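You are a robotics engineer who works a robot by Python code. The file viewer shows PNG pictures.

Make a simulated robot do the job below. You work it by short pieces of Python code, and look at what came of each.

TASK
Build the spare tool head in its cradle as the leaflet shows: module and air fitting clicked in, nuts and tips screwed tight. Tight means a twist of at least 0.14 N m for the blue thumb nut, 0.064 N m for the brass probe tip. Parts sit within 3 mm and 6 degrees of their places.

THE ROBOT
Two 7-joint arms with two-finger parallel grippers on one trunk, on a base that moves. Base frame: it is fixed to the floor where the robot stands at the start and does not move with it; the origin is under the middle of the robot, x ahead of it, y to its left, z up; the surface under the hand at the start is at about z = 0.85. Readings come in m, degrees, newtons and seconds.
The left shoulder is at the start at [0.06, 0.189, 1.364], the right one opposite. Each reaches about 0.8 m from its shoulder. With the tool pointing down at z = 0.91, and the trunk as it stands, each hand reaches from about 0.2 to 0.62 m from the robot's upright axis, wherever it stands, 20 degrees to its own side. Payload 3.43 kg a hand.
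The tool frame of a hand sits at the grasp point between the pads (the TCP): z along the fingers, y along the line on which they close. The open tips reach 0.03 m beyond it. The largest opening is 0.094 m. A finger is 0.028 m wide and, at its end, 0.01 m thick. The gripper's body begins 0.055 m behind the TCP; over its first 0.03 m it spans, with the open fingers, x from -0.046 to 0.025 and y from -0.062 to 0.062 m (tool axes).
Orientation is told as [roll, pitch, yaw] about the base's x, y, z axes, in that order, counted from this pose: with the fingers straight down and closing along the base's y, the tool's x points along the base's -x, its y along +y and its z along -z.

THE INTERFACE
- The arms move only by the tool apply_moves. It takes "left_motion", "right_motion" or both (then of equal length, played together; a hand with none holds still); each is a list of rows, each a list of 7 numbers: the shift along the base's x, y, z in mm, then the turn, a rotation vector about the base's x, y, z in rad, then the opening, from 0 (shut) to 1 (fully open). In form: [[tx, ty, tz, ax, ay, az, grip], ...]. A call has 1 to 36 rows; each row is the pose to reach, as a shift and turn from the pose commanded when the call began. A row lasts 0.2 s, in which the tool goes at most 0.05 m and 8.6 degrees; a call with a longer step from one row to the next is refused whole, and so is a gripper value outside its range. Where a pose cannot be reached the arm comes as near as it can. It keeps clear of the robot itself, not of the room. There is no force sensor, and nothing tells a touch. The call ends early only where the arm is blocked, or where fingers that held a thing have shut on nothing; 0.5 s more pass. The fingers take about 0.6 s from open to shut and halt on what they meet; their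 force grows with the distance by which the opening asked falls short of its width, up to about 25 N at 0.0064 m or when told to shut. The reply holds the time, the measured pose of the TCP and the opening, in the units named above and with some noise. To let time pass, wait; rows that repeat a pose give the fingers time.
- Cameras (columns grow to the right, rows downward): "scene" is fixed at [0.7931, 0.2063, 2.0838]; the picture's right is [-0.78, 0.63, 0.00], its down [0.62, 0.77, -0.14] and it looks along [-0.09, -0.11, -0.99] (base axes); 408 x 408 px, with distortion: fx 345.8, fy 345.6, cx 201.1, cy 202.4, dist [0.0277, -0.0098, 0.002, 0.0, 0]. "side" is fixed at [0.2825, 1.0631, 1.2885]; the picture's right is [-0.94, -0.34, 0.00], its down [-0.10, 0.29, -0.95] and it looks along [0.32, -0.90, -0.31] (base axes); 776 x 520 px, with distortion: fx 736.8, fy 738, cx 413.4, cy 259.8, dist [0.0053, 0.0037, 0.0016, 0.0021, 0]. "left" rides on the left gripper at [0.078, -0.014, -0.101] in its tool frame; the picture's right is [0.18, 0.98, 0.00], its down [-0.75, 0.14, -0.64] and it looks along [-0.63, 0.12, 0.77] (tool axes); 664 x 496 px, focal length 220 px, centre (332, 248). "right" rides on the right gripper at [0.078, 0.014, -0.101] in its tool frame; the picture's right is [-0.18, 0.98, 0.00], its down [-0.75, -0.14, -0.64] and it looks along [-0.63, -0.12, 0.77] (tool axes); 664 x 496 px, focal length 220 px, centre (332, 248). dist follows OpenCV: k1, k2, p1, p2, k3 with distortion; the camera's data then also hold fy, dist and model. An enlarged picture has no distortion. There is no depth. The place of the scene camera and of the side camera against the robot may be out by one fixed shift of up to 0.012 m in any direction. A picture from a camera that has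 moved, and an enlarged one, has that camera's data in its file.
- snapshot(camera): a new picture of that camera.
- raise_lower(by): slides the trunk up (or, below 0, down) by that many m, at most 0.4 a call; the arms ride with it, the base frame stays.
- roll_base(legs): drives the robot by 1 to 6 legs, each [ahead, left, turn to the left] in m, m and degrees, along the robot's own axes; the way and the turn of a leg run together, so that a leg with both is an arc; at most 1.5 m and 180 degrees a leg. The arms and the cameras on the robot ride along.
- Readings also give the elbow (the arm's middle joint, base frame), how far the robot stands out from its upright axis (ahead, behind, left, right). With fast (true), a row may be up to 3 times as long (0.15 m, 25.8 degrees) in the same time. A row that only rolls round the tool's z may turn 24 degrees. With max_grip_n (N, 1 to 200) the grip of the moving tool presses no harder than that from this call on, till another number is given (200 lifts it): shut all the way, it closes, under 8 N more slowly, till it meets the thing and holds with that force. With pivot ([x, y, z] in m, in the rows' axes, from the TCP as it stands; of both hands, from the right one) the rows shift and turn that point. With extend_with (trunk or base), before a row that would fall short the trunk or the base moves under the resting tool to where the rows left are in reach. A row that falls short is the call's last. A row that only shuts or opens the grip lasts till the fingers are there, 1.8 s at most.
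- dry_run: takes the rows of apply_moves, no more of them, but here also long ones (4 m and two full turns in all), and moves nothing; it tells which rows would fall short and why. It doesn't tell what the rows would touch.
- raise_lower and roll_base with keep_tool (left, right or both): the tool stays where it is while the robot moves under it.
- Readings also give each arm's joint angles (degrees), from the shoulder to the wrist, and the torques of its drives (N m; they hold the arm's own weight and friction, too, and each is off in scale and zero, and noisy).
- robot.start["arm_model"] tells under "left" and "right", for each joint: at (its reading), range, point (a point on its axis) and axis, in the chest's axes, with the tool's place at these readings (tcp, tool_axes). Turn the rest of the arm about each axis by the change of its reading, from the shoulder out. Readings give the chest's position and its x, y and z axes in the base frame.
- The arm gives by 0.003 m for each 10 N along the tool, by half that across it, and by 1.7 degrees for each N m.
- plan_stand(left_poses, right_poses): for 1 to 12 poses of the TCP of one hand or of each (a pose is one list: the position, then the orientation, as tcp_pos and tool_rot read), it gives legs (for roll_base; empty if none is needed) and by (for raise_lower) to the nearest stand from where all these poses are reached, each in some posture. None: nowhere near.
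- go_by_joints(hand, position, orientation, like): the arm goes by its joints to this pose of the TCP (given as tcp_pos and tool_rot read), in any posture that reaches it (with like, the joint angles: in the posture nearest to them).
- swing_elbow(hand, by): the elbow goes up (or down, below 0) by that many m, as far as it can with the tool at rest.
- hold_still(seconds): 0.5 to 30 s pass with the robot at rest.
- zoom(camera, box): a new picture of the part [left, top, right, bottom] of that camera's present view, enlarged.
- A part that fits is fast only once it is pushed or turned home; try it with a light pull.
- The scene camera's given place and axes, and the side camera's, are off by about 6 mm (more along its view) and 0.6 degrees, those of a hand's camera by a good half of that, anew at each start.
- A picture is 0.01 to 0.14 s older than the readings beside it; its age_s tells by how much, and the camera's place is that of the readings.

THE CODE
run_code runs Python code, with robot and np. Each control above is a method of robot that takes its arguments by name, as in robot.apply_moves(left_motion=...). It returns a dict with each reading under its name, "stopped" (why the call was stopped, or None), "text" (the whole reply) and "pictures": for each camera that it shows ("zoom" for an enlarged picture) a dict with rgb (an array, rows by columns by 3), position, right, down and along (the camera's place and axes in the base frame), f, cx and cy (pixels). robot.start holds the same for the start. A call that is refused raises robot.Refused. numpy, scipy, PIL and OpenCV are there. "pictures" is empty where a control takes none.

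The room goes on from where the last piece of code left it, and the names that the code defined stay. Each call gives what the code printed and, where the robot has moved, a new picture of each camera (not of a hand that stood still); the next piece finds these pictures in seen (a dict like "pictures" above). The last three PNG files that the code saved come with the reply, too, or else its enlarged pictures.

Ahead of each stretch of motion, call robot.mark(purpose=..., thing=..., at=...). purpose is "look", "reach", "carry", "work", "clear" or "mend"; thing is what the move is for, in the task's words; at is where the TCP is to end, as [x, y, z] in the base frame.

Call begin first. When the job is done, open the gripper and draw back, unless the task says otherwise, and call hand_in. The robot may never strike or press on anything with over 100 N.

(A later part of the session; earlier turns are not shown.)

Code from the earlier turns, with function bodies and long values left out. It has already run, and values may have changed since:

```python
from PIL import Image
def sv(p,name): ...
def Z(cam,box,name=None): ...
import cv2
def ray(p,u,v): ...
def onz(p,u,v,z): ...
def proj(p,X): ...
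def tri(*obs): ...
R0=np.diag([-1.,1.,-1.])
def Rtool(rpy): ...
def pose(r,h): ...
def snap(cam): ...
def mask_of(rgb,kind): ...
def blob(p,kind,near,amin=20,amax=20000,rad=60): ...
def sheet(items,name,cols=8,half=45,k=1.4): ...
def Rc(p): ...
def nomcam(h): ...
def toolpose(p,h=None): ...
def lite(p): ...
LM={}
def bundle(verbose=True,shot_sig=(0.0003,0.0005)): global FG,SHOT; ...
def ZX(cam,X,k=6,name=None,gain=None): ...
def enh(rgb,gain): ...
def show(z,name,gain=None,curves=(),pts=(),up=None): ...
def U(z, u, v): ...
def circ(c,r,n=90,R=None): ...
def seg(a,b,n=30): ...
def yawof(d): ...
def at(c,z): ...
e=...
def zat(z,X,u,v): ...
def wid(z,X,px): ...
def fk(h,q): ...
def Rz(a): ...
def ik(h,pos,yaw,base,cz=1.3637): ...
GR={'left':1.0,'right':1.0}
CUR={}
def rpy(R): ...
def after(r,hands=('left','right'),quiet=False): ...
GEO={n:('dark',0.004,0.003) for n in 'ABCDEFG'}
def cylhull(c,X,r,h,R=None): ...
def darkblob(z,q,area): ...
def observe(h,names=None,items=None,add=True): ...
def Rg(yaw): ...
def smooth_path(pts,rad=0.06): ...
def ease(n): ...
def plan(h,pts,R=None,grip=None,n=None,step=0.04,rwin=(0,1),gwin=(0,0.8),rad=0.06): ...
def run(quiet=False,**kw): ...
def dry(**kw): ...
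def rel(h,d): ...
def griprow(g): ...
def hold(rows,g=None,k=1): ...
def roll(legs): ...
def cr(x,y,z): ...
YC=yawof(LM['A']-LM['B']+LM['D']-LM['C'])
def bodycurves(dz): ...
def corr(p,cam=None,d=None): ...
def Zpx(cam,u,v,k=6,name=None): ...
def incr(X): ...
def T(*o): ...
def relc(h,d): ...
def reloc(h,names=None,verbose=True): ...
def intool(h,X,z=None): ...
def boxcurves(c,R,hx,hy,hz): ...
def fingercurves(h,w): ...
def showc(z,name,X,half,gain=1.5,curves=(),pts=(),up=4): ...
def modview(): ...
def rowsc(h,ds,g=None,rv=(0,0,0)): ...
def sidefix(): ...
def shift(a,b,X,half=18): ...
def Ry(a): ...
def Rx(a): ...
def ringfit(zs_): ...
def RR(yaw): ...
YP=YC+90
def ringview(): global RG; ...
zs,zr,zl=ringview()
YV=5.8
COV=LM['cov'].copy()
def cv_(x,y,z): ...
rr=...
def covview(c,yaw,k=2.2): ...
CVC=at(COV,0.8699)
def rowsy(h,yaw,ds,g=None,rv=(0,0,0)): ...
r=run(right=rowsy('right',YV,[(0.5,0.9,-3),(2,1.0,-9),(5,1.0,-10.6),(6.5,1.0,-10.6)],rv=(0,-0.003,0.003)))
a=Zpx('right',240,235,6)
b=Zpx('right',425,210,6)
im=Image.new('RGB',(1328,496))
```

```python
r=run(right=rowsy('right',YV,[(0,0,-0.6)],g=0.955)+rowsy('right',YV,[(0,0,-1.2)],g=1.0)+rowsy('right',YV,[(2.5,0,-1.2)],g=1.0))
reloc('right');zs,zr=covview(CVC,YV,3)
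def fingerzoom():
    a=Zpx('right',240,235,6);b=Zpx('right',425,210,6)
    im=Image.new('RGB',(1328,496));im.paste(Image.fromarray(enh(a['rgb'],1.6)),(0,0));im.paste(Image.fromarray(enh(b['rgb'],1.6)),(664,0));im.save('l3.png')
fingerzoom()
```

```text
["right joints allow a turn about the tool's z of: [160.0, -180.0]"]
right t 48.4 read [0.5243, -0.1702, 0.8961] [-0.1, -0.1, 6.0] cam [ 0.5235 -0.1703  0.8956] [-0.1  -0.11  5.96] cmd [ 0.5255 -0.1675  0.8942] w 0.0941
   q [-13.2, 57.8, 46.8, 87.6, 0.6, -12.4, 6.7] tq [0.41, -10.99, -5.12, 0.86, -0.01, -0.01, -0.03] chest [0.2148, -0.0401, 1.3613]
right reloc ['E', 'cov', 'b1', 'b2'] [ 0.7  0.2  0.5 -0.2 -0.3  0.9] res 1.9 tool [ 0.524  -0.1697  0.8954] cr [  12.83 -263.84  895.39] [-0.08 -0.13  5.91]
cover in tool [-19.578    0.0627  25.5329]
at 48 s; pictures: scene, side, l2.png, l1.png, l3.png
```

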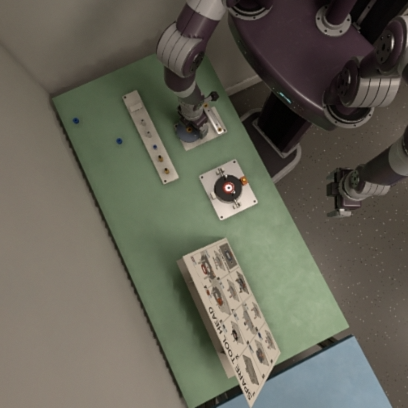

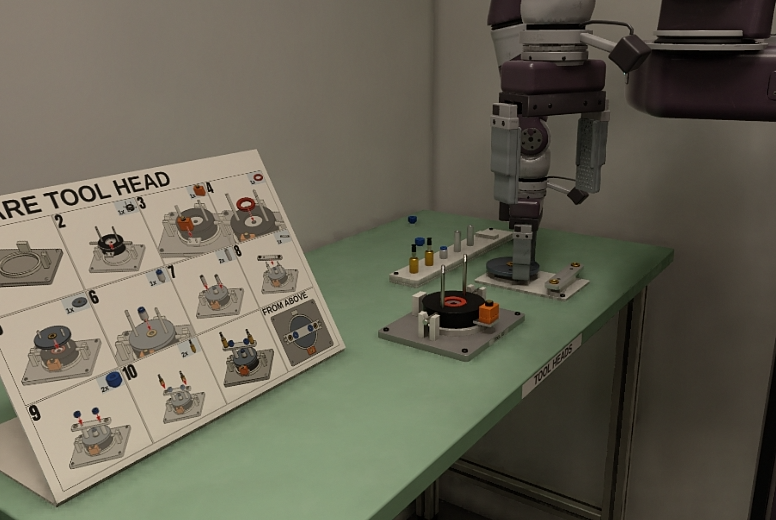

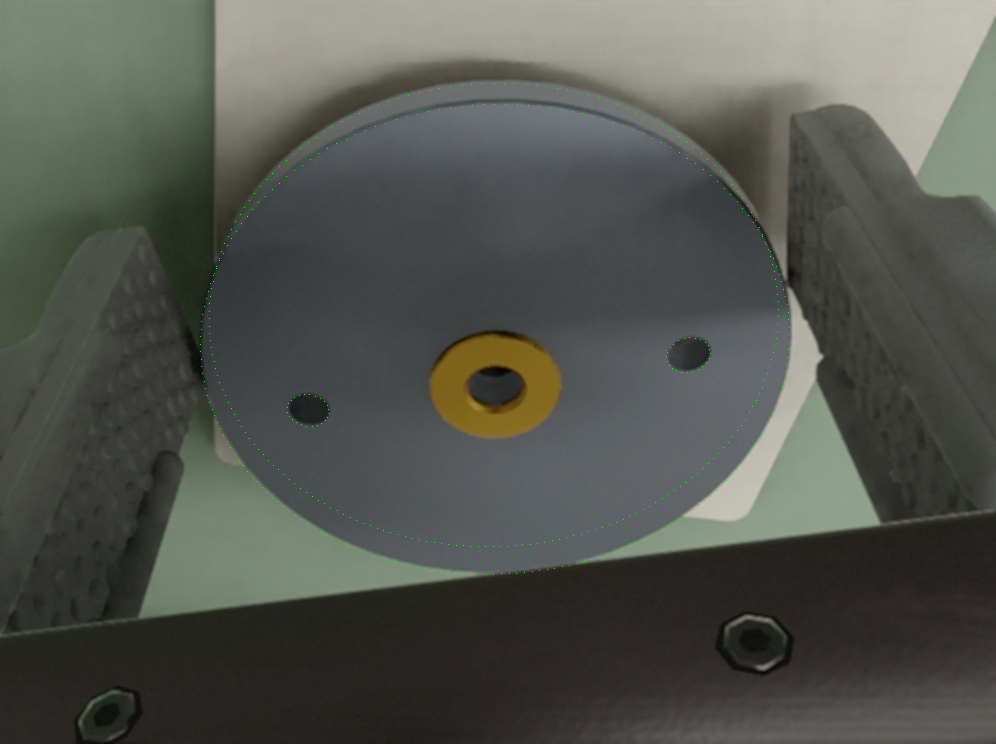

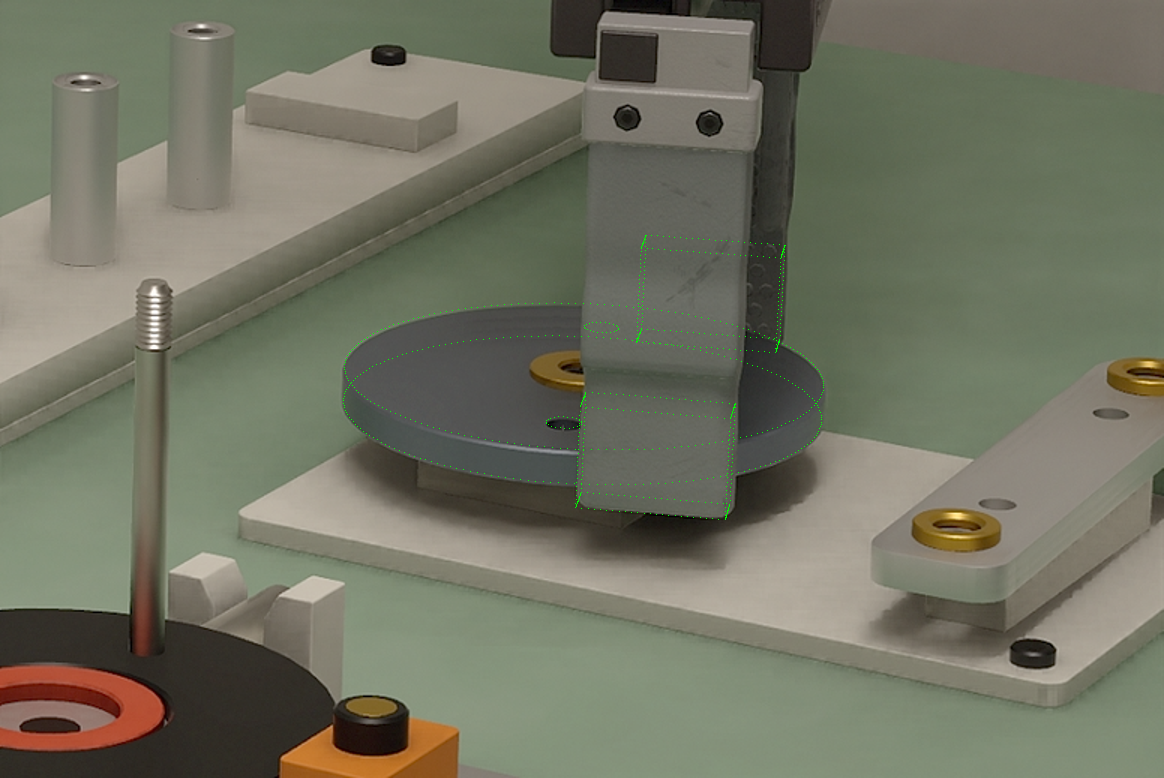

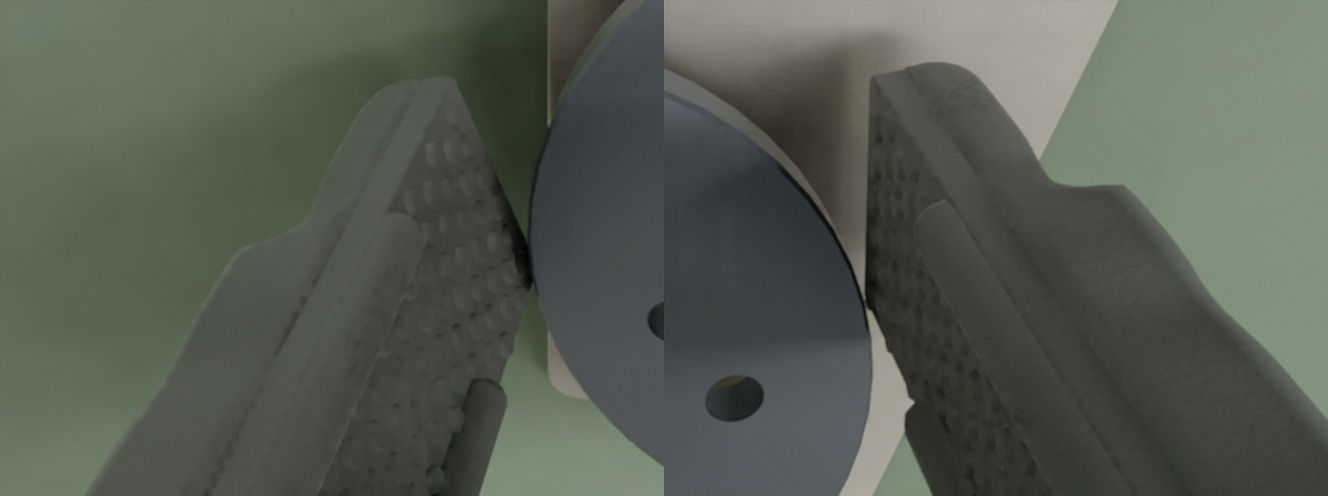

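```python
r=run(right=rowsy('right',YV,[(2,0,0),(5,0,0),(9,0,0),(13,0,0),(15,0,0)]))
reloc('right',['E','b1','b2','B']);zs,zr=covview(CVC,YV,3)
```

```text
["right joints allow a turn about the tool's z of: [160.0, -180.0]"]
right t 49.7 read [0.5381, -0.169, 0.897] [-0.1, -0.1, 5.9] cam [ 0.5394 -0.169   0.8955] [-0.18 -0.    5.91] cmd [ 0.5404 -0.166   0.8942] w 0.0941
   q [-12.6, 58.5, 45.2, 85.9, 0.7, -9.8, 6.0] tq [0.56, -11.23, -5.39, 0.73, -0.04, 0.0, -0.04] chest [0.2148, -0.0401, 1.3613]
right reloc ['b1'] [-0.2 -0.5 -0.3  0.1  0.  -0.1] res 0.1 tool [ 0.5388 -0.1692  0.8954] cr [  27.02 -259.84  895.43] [-0.18  0.    5.92]
cover in tool [-4.9289  1.1247 25.5258]
at 50 s; pictures: scene, right, side, l2.png, l1.png
```

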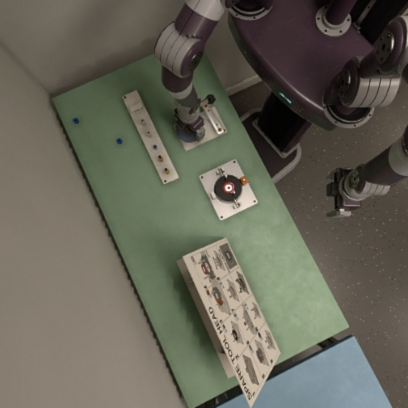

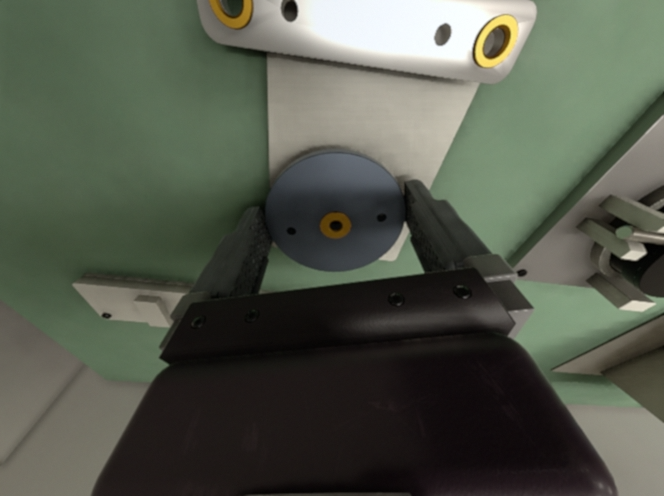

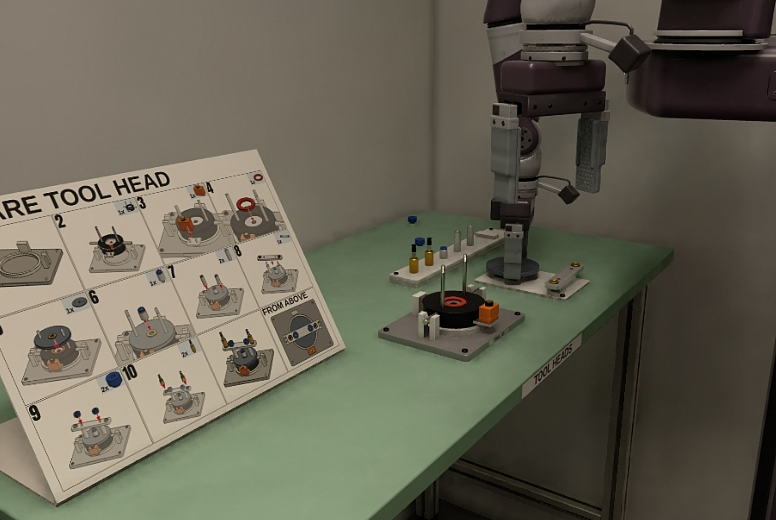

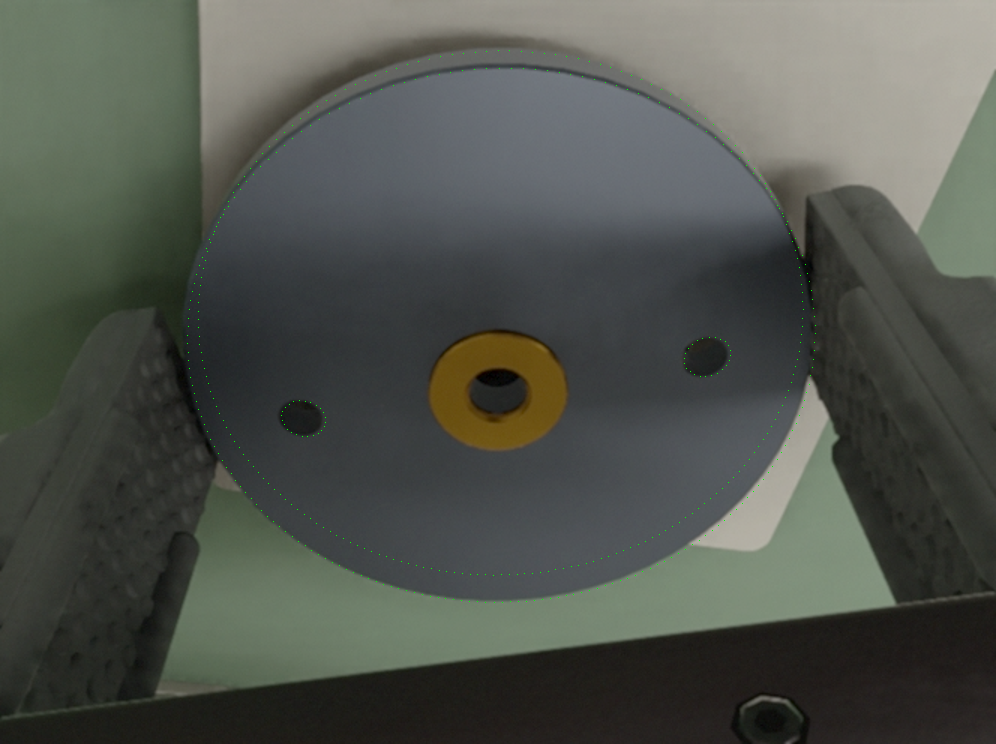

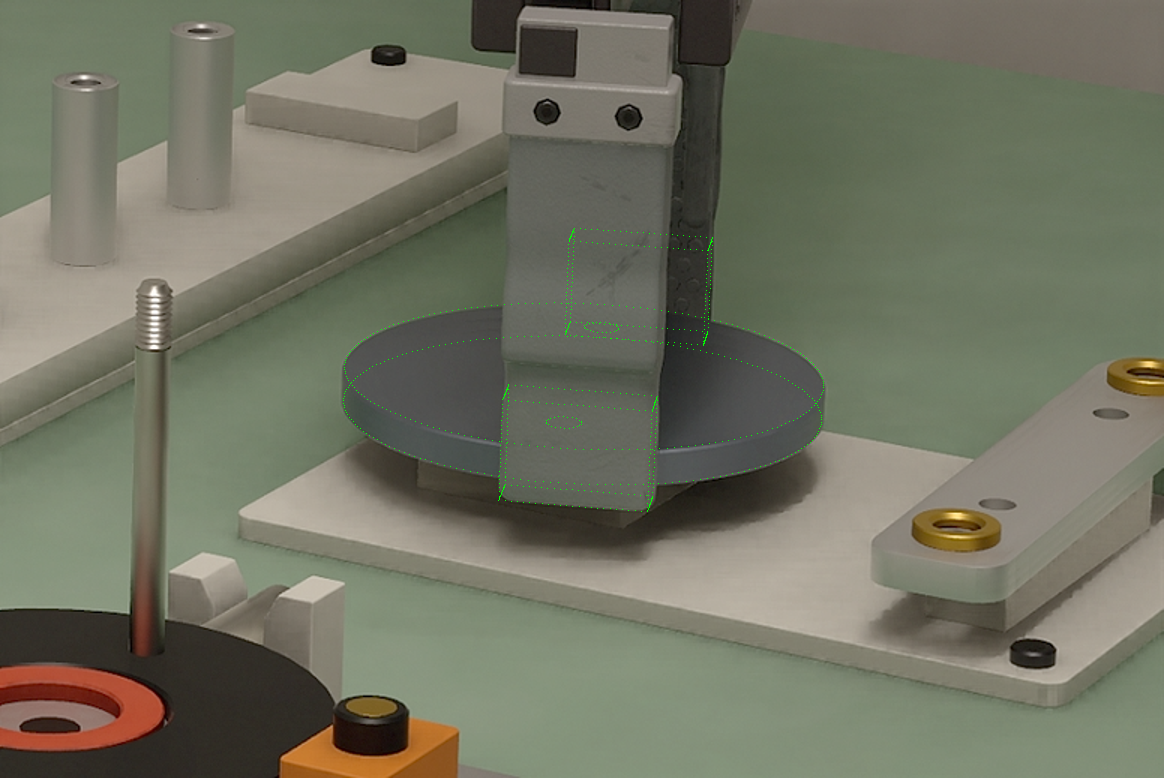

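```python
GEO.pop('cov')
fS=sidefix();zt=ZX('scene',cr(0,0,0.93),6)
r=run(right=griprow(0),max_grip_n=200,quiet=True);print(r['right_grip_width'])
robot.mark(purpose='carry',thing='grey cover',at=list(cr(-0.005,0,0.922)))
r=run(right=[[0,0,z,0,0,0,0] for z in (3,12,22)])
reloc('right');t,R=CUR['right'];CT=np.array([-0.0046,0.0002,0.0255])
zs,zr=covview(t+R@CT,rpy(R)[2],3)
```

```text
["right joints allow a turn about the tool's z of: [160.0, -180.0]"]
0.0922
["right joints allow a turn about the tool's z of: [160.0, -180.0]"]
right t 51.8 read [0.5387, -0.1691, 0.9175] [0.1, -0.3, 5.9] cam [ 0.5381 -0.1679  0.9165] [ 0.08 -0.23  5.97] cmd [ 0.5404 -0.166   0.9162] w 0.0922
   q [-12.5, 53.9, 45.6, 89.7, -0.7, -9.6, 7.3] tq [0.24, -11.83, -5.95, 0.96, 0.06, 0.05, -0.07] chest [0.2147, -0.0401, 1.3613]
right reloc ['B', 'C', 'G', 'b1'] [-0.8  0.6  0.5 -0.3  0.5  1. ] res 0.6 tool [ 0.5388 -0.1686  0.9165] cr [  26.94 -259.28  916.47] [ 0.13 -0.26  5.95]
cover in tool [-4.6  0.2 25.5]
at 52 s; pictures: scene, right, side, l2.png, l1.png
```

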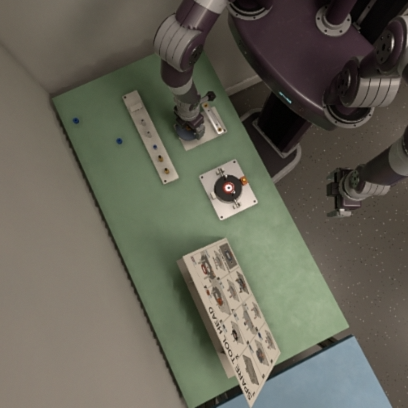

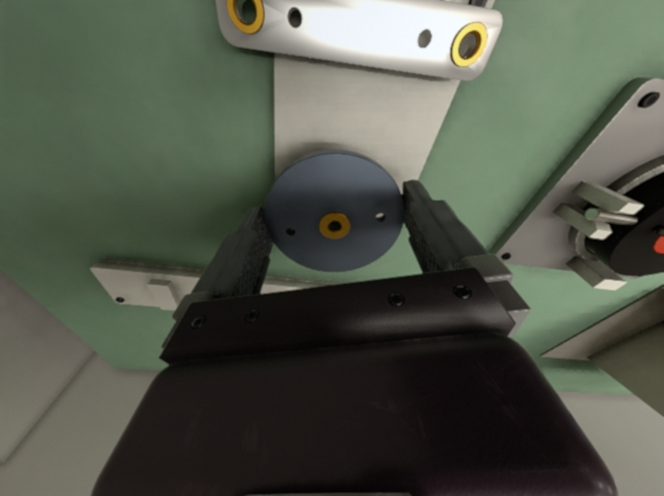

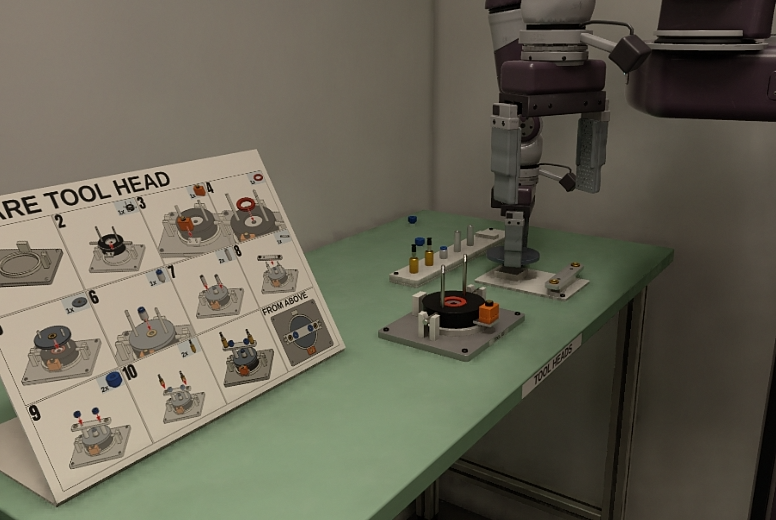

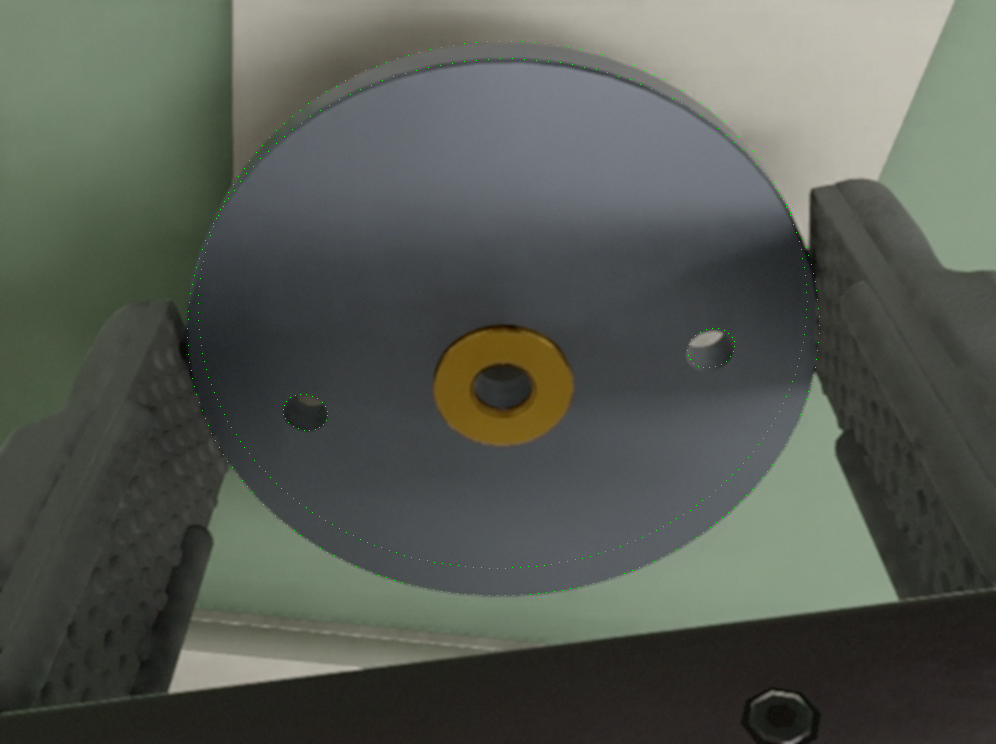

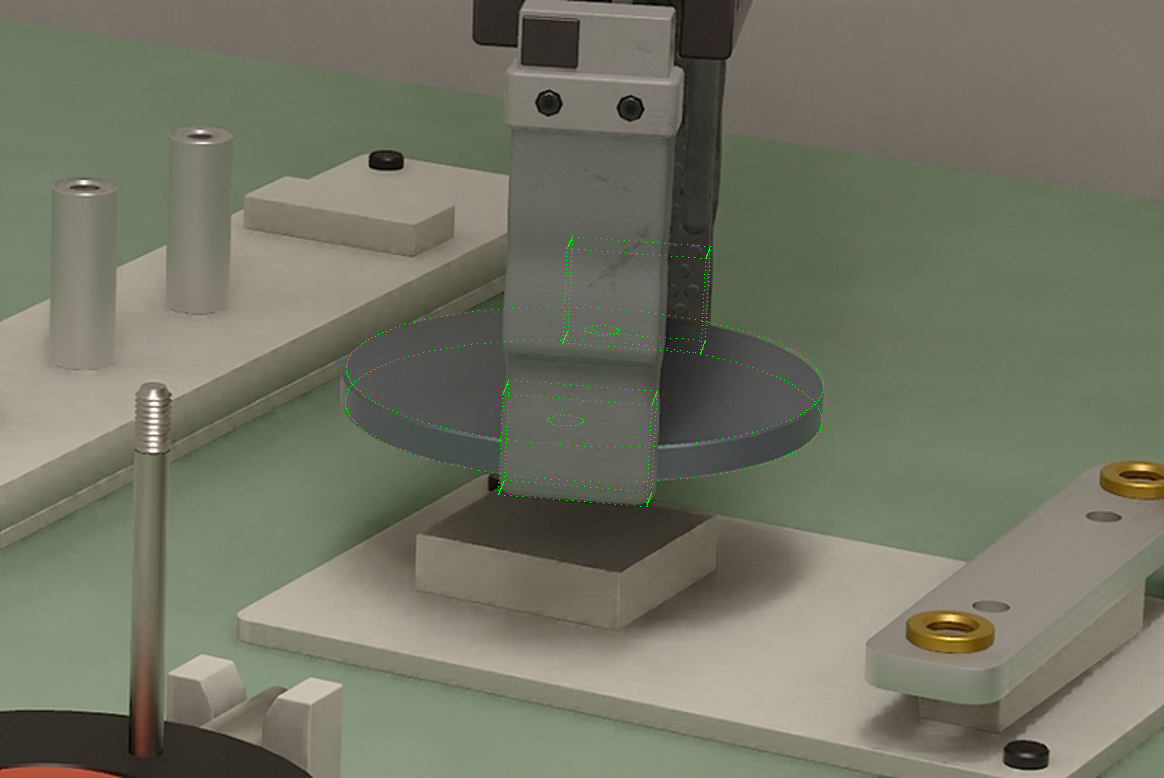

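```python
def tile(specs,name,half=(40,40),up=6,gain=1.4,cols=None):
    ims=[];out=[]
    for z,X,cv in specs:
        y=showc(z,'_t.jpg',X,half,gain,cv,up=up);show(y,'_t.bmp',gain,cv,up=up);ims.append(Image.open('_t.bmp').copy());out.append(y)
    cols=cols or len(ims);w,h=ims[0].size;S=Image.new('RGB',(w*cols,h*((len(ims)+cols-1)//cols)))
    for i,m in enumerate(ims): S.paste(m,((i%cols)*w,(i//cols)*h))
    S.save(name);return out
def studc(X): return [circ(X,0.0018,20),circ(X-[0,0,0.002],0.003,30),circ(X-[0,0,0.011],0.003,30),circ(X-[0,0,0.03],0.003,30)]
ST={1:cr(0.0001,0.031,0.956),-1:cr(0.0001,-0.031,0.956)}
fS=sidefix();zt=ZX('scene',cr(0,0,0.93),6);zr2=ZX('right',ST[-1],6)
ys=tile([(fS,ST[1],studc(ST[1])),(fS,ST[-1],studc(ST[-1])),(zr2,ST[-1],studc(ST[-1])),(zt,ST[1],studc(ST[1])),(zt,ST[-1],studc(ST[-1])),(zt,cr(0,0,0.888),[circ(cr(0.0001,0,0.888),0.005,40)])],'l1.png',(30,30),7,cols=3)
```

```text
at 52 s; pictures: l1.png
```

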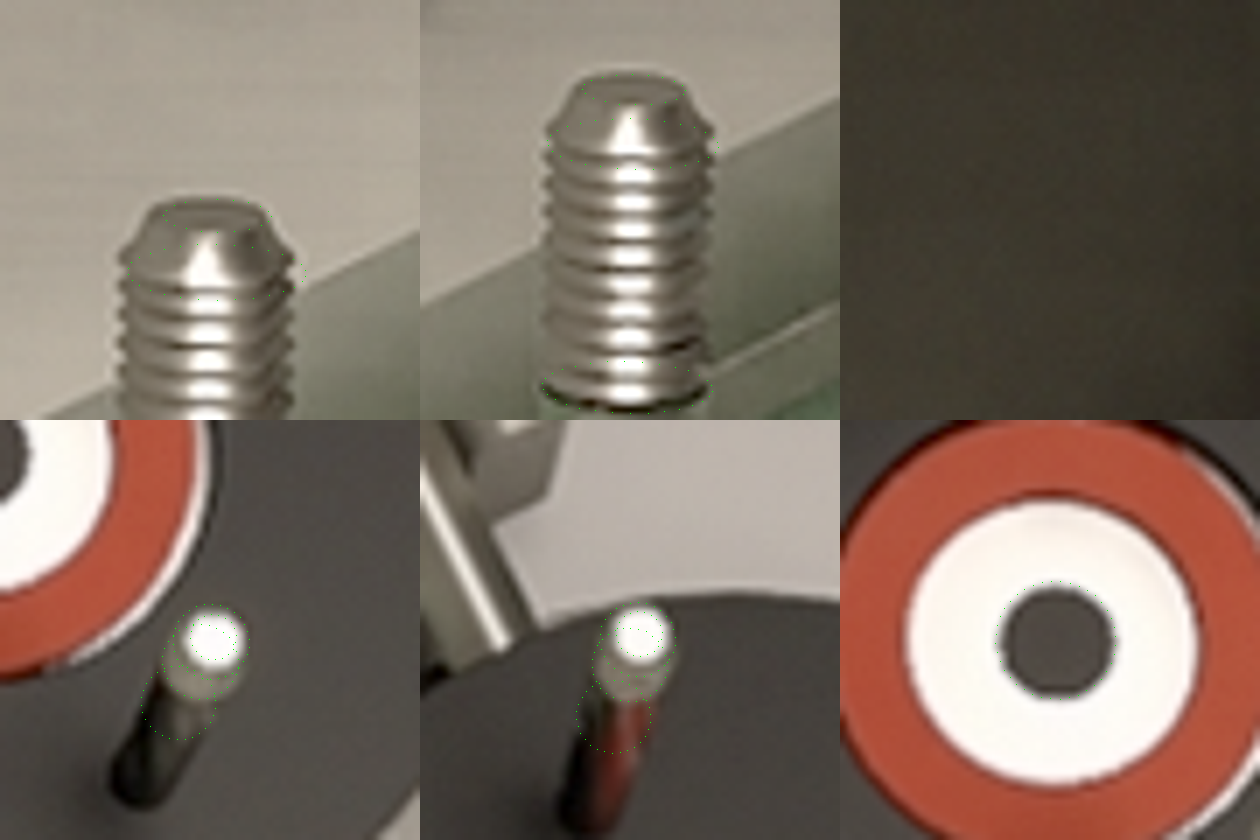

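```python
ERR=np.array([-0.0027,-0.0008,0.0016])
tgt=cr(-0.0045,0,0.9885)-ERR
rr=plan('right',[rel('right',[3,25,95]),at(tgt,1.012),tgt],R=RR(YC),n=15,rwin=(0.1,0.85),rad=0.04)
r=run(right=rr)
reloc('right')
def covview2():
    t,R=CUR['right'];c=t+R@CT;Rv=R@R0
    cv=[circ(c+Rv@[0,0,s*0.0035],0.04655,200,Rv) for s in(1,-1)]+[circ(c+Rv@[0,s*0.031,0.0035],0.0034,24,Rv) for s in(1,-1)]
    zr=ZX('right',c,3);show(zr,'l2.png',1.5,cv);zs=ZX('side',c-[0,0,0.02],6);show(zs,'l1.png',1.5,cv+fingercurves('right',r['right_grip_width']))
    print('holes',[incr(c+Rv@[0,s*0.031,-0.0035]) for s in(1,-1)]);return zs,zr
zs,zr=covview2()
```

```text
["right joints allow a turn about the tool's z of: [110.0, -230.0]"]
right t 55.1 read [0.5706, 0.0903, 0.9892] [0.0, 0.2, -13.8] cam [0.5718 0.0897 0.9895] [  0.07   0.26 -13.78] cmd [0.5728 0.0915 0.9869] w 0.0922
   q [-46.8, 58.2, 24.7, 74.4, 0.5, 22.7, 60.1] tq [0.3, -15.32, -9.22, -1.85, -0.07, -0.06, -0.01] chest [0.2146, -0.037, 1.3609]
right reloc ['A', 'B', 'E', 'b1'] [-0.5 -1.2  0.2  0.2 -0.  -0.2] res 0.4 tool [0.5709 0.0895 0.9886] cr [ -3.52  -0.94 988.58] [  0.06   0.27 -13.77]
holes [array([  0.93,  30.29, 959.59]), array([  0.95, -31.71, 959.52])]
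at 55 s; pictures: scene, right, side, l2.png, l1.png
```

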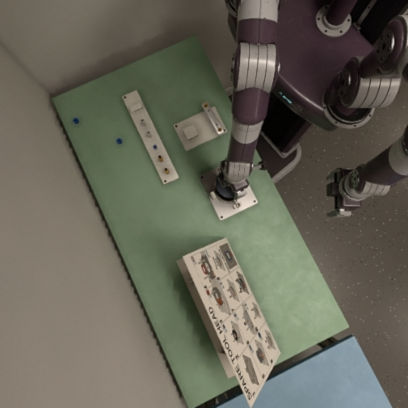

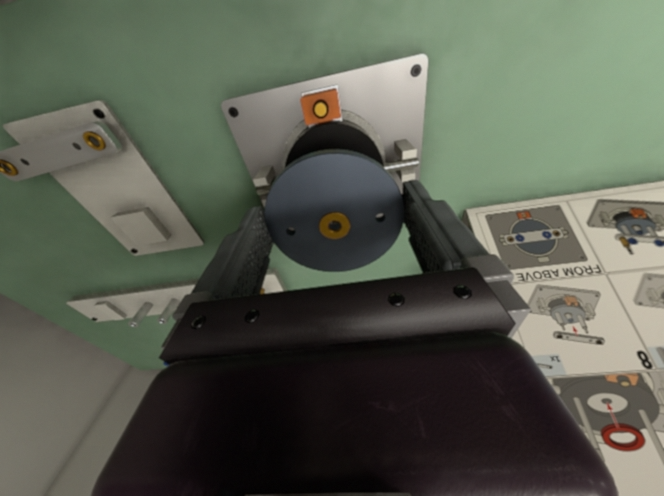

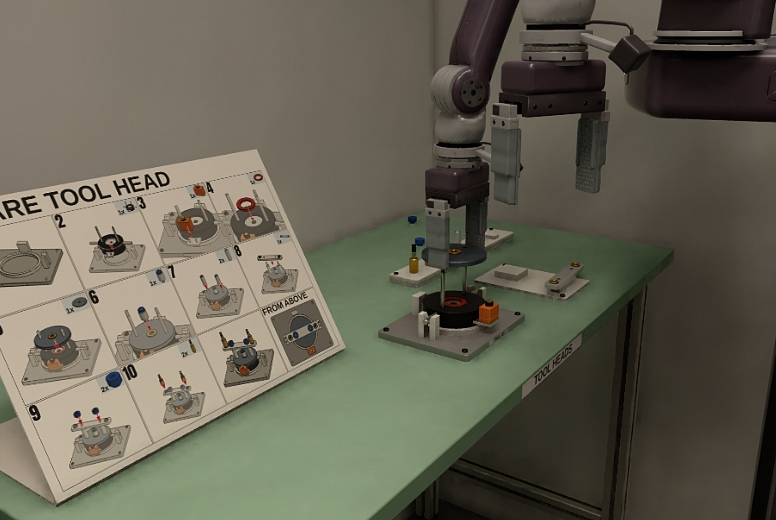

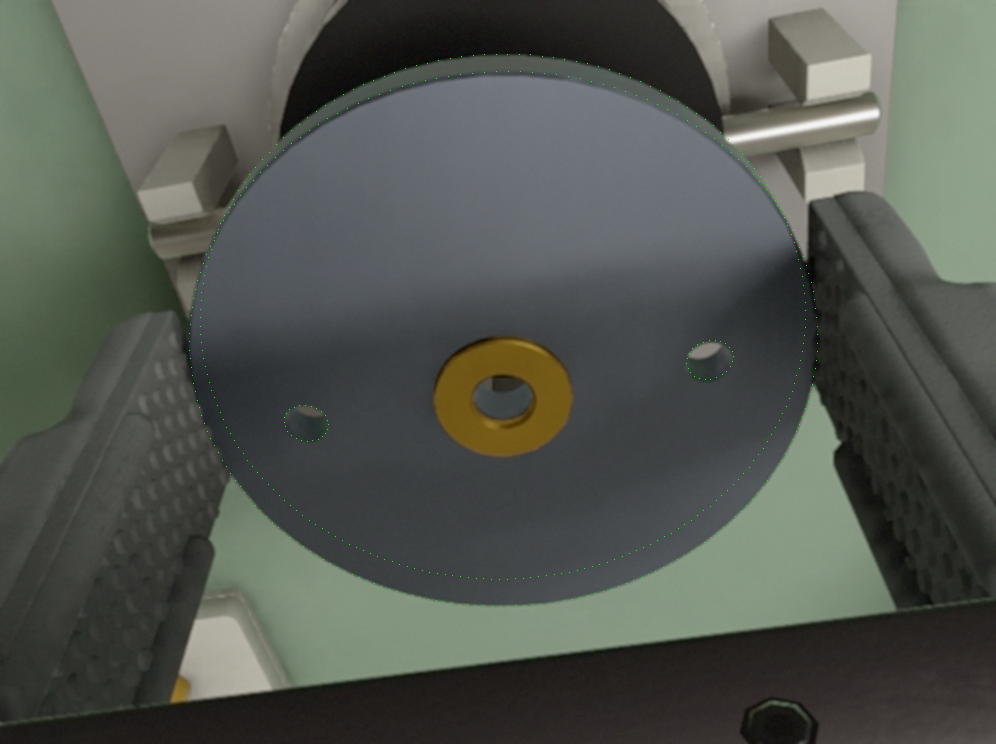

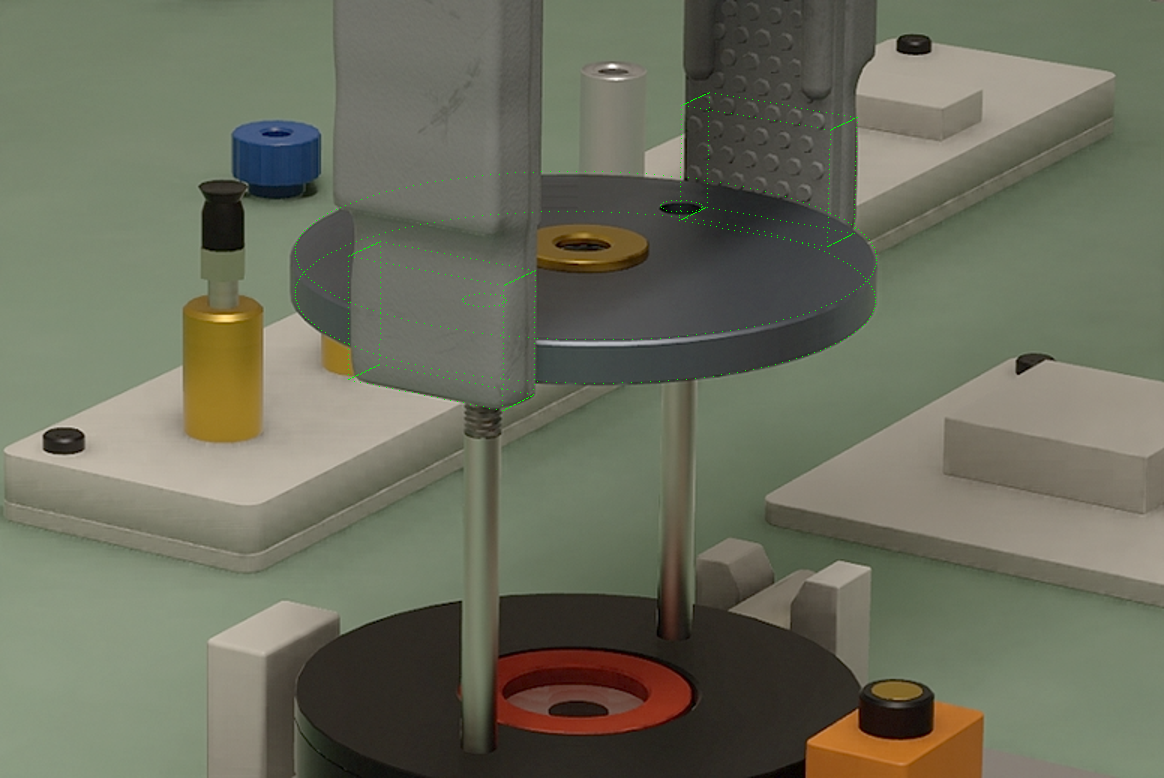

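```python
r=run(right=rowsc('right',[(-0.9,0.75,-0.8),(-0.9,0.75,-2.5),(-0.9,0.75,-5.5),(-0.9,0.75,-9)]))
reloc('right');zs,zr=covview2()
```

```text
["right joints allow a turn about the tool's z of: [110.0, -230.0]"]
right t 56.2 read [0.5715, 0.09, 0.9796] [0.0, 0.2, -13.8] cam [0.571  0.0905 0.9785] [  0.13   0.19 -13.75] cmd [0.5721 0.0924 0.9779] w 0.0922
   q [-46.9, 59.8, 24.6, 73.1, 0.5, 22.5, 60.2] tq [0.52, -15.55, -9.28, -1.9, 0.07, -0.09, -0.06] chest [0.2146, -0.0369, 1.3609]
right reloc ['A', 'B', 'E', 'b1'] [-0.2  0.4 -1.2 -0.  -0.3 -0.7] res 0.7 tool [0.5705 0.0904 0.9797] cr [ -4.12  -0.15 979.65] [  0.09   0.2  -13.73]
holes [array([  0.34,  31.11, 950.69]), array([  0.42, -30.89, 950.59])]
at 56 s; pictures: scene, right, side, l2.png, l1.png
```

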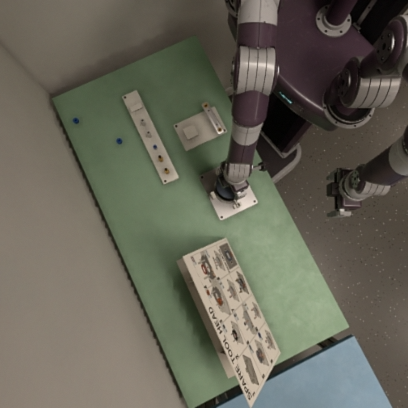

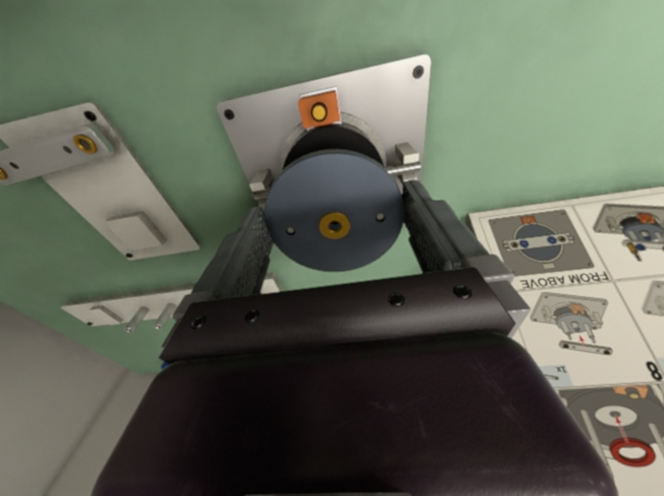

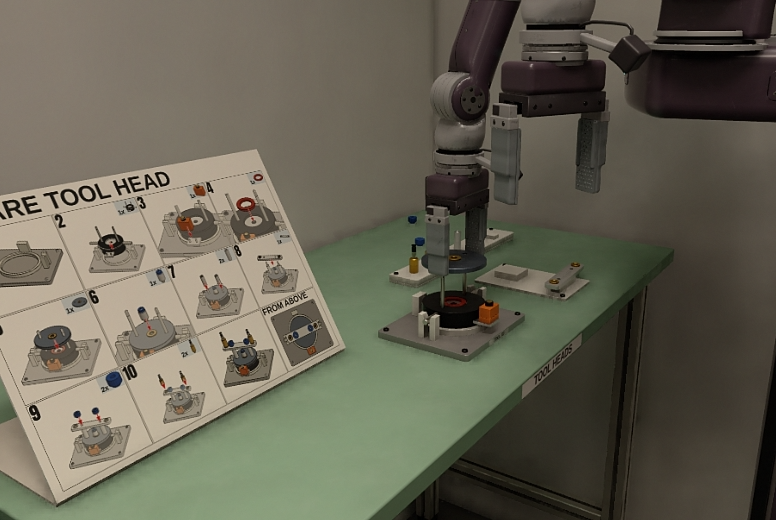

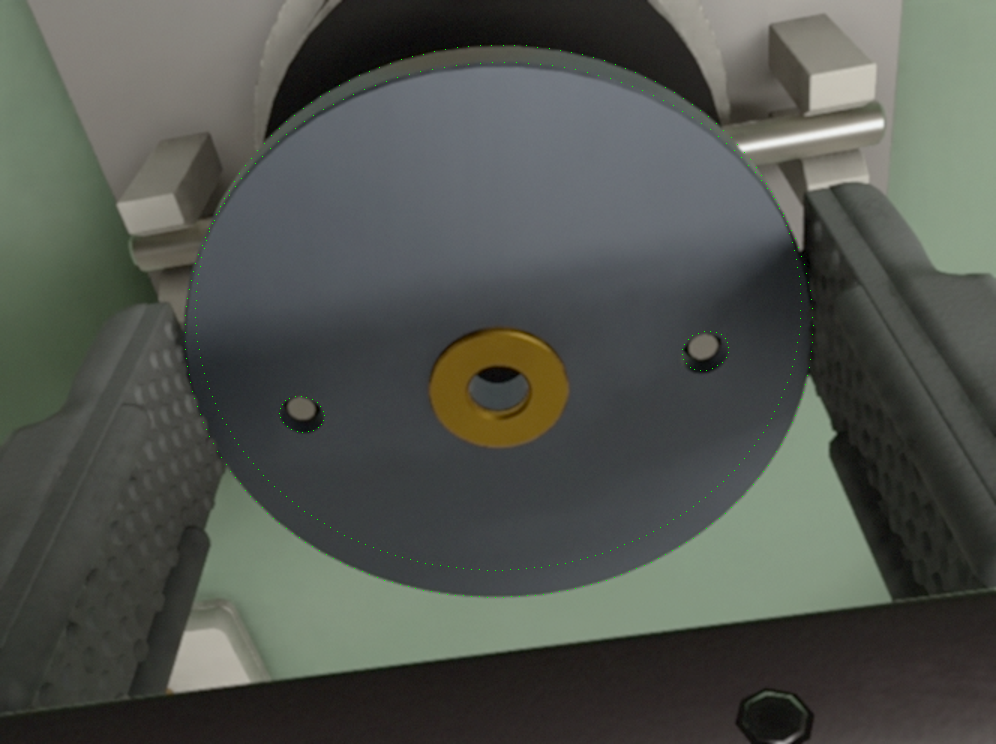

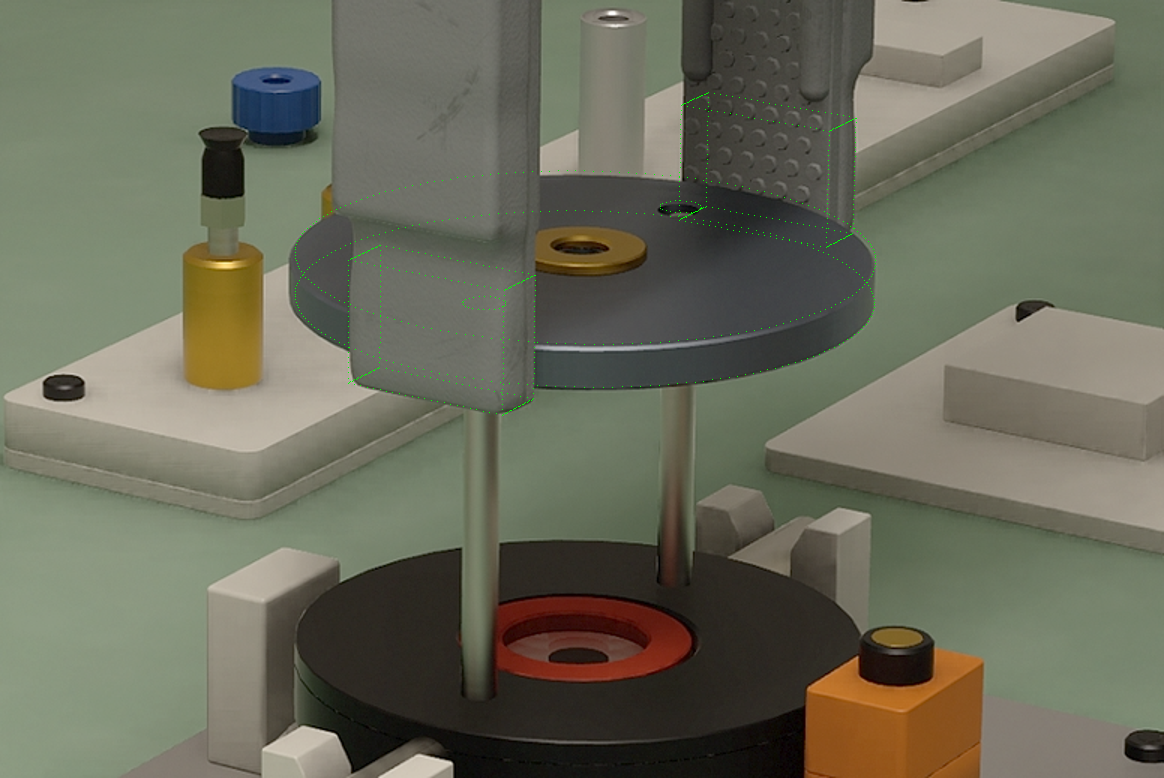

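```python
r=run(right=plan('right',[relc('right',[0,0,-57.6])],n=9))
reloc('right');zs,zr=covview2()
```

```text
["right joints allow a turn about the tool's z of: [110.0, -230.0]"]
right t 58.4 read [0.5701, 0.0886, 0.9231] [0.0, 0.2, -13.8] cam [0.5698 0.0889 0.9226] [ -0.03   0.28 -13.74] cmd [0.5721 0.0924 0.9203] w 0.0922
   q [-46.8, 70.3, 23.8, 65.2, 0.5, 20.7, 60.1] tq [0.54, -14.24, -8.77, -1.89, -0.09, 0.09, -0.01] chest [0.2143, -0.037, 1.3609]
right reloc ['A', 'B', 'E'] [ 1.  -0.3  0.4  0.   0.9  0.3] res 0.4 tool [0.5703 0.0899 0.9221] cr [ -4.15  -0.74 922.15] [  0.02   0.28 -13.72]
holes [array([  0.27,  30.48, 893.14]), array([  0.35, -31.52, 893.12])]
at 58 s; pictures: scene, right, side, l2.png, l1.png
```

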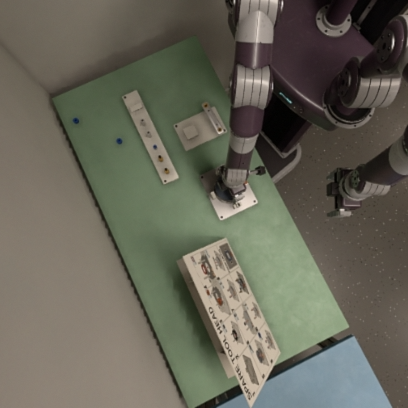

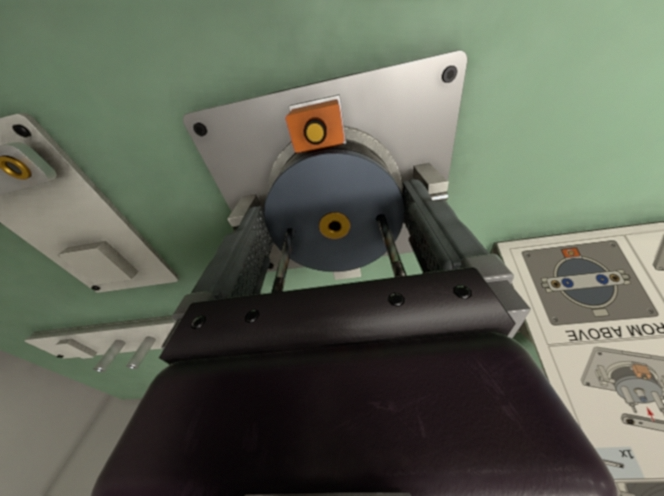

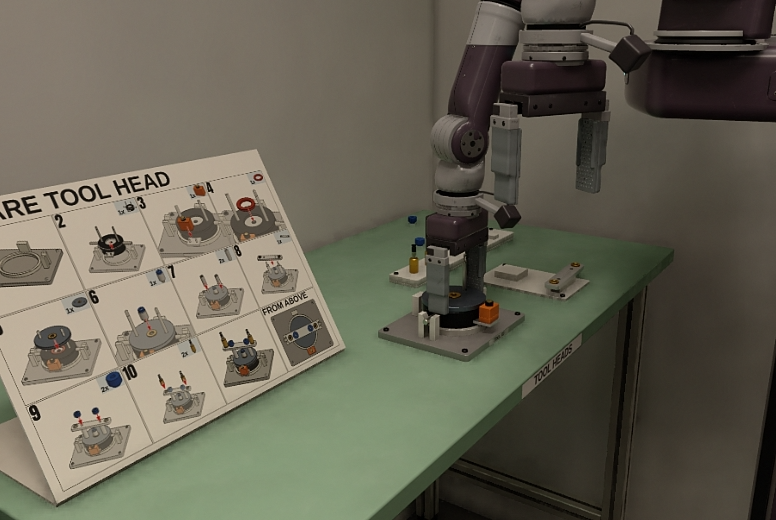

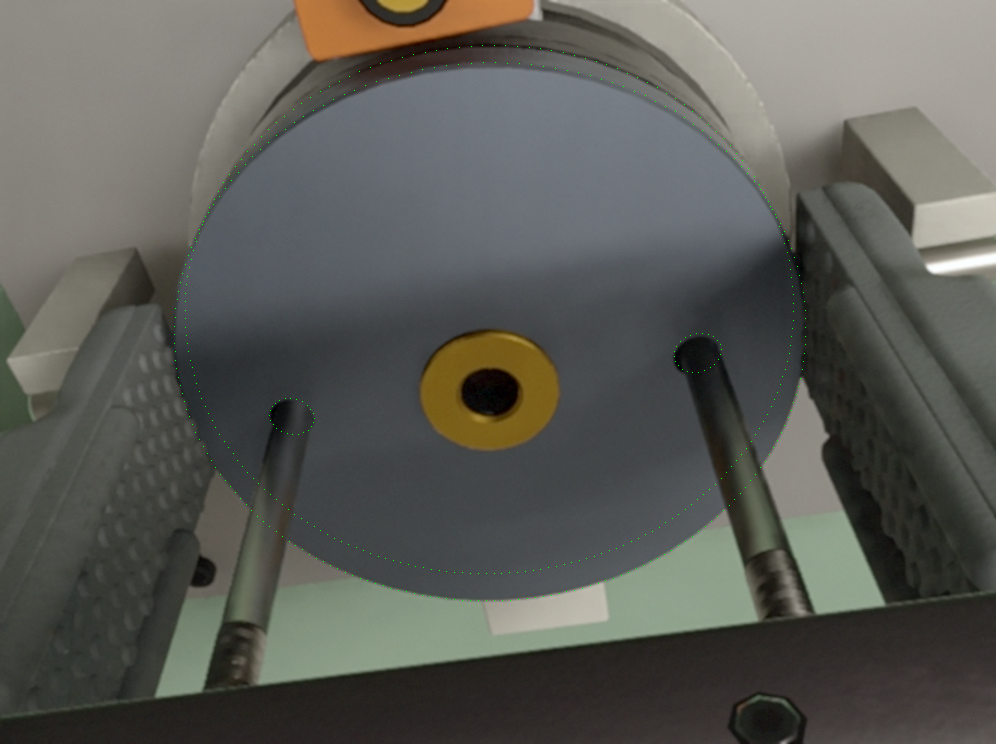

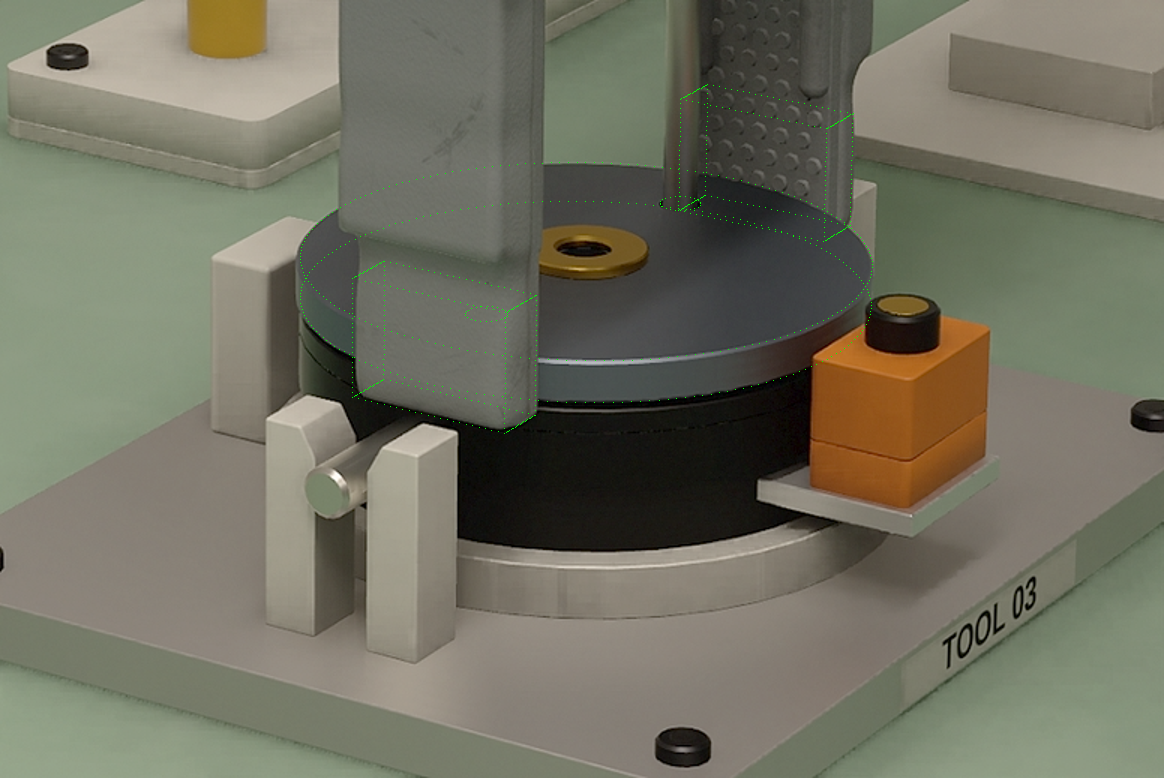

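```python
robot.mark(purpose='clear',thing='grey cover',at=list(cr(-0.01,0,1.02)))
r=run(right=griprow(1.0),quiet=True);print(r['right_grip_width'])
FIT=LM['fit'].copy()
robot.mark(purpose='reach',thing='air fitting',at=list(at(FIT,0.8965)))
E2=np.array([-0.0015,-0.002,0.0014])
rr=plan('right',[relc('right',[-10,0,100]),at(FIT-E2,1.0),at(FIT-E2,0.921)],R=RR(YP),grip=0.34,n=20,rwin=(0.17,0.85),gwin=(0.25,0.7),rad=0.04)
r=run(right=rr)
reloc('right');reloc('left')
fS=sidefix();zt=ZX('scene',cr(0,0,0.9),6);zl=ZX('left',cr(0,0,0.9),6)
ob=[]
for z in(fS,zt,zl):
    q,area,_=cylhull(corr(z),cr(0,0,0.8997),0.0104,0.0015);b=blob(z,'brass',q,0.5*area,1.5*area,30);print(cv2.contourArea(b[2])/area);ob.append((corr(z),*(b[1]-q+proj(corr(z),cr(0,0,0.8997)))))
BOSS,e=tri(*ob);print(incr(BOSS),e)
show(fS,'l1.png',1.5,bodycurves(-0.002))
zr=ZX('right',FIT,4);show(zr,'l2.png',1.5,[circ(at(FIT,0.8842),0.0068),circ(at(FIT,0.8635),0.0075)]);print(intool('right',FIT)*1000)
```

```text
["right joints allow a turn about the tool's z of: [110.0, -230.0]"]
0.0939
Traceback (most recent call last):
  File "code51", line 8, in <module>
    r=run(right=rr)
  File "code19", line 30, in run
    r=robot.apply_moves(**args)
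Refused: row 6 steps farther than a row can; nothing moved
at 59 s; pictures: scene, side
```

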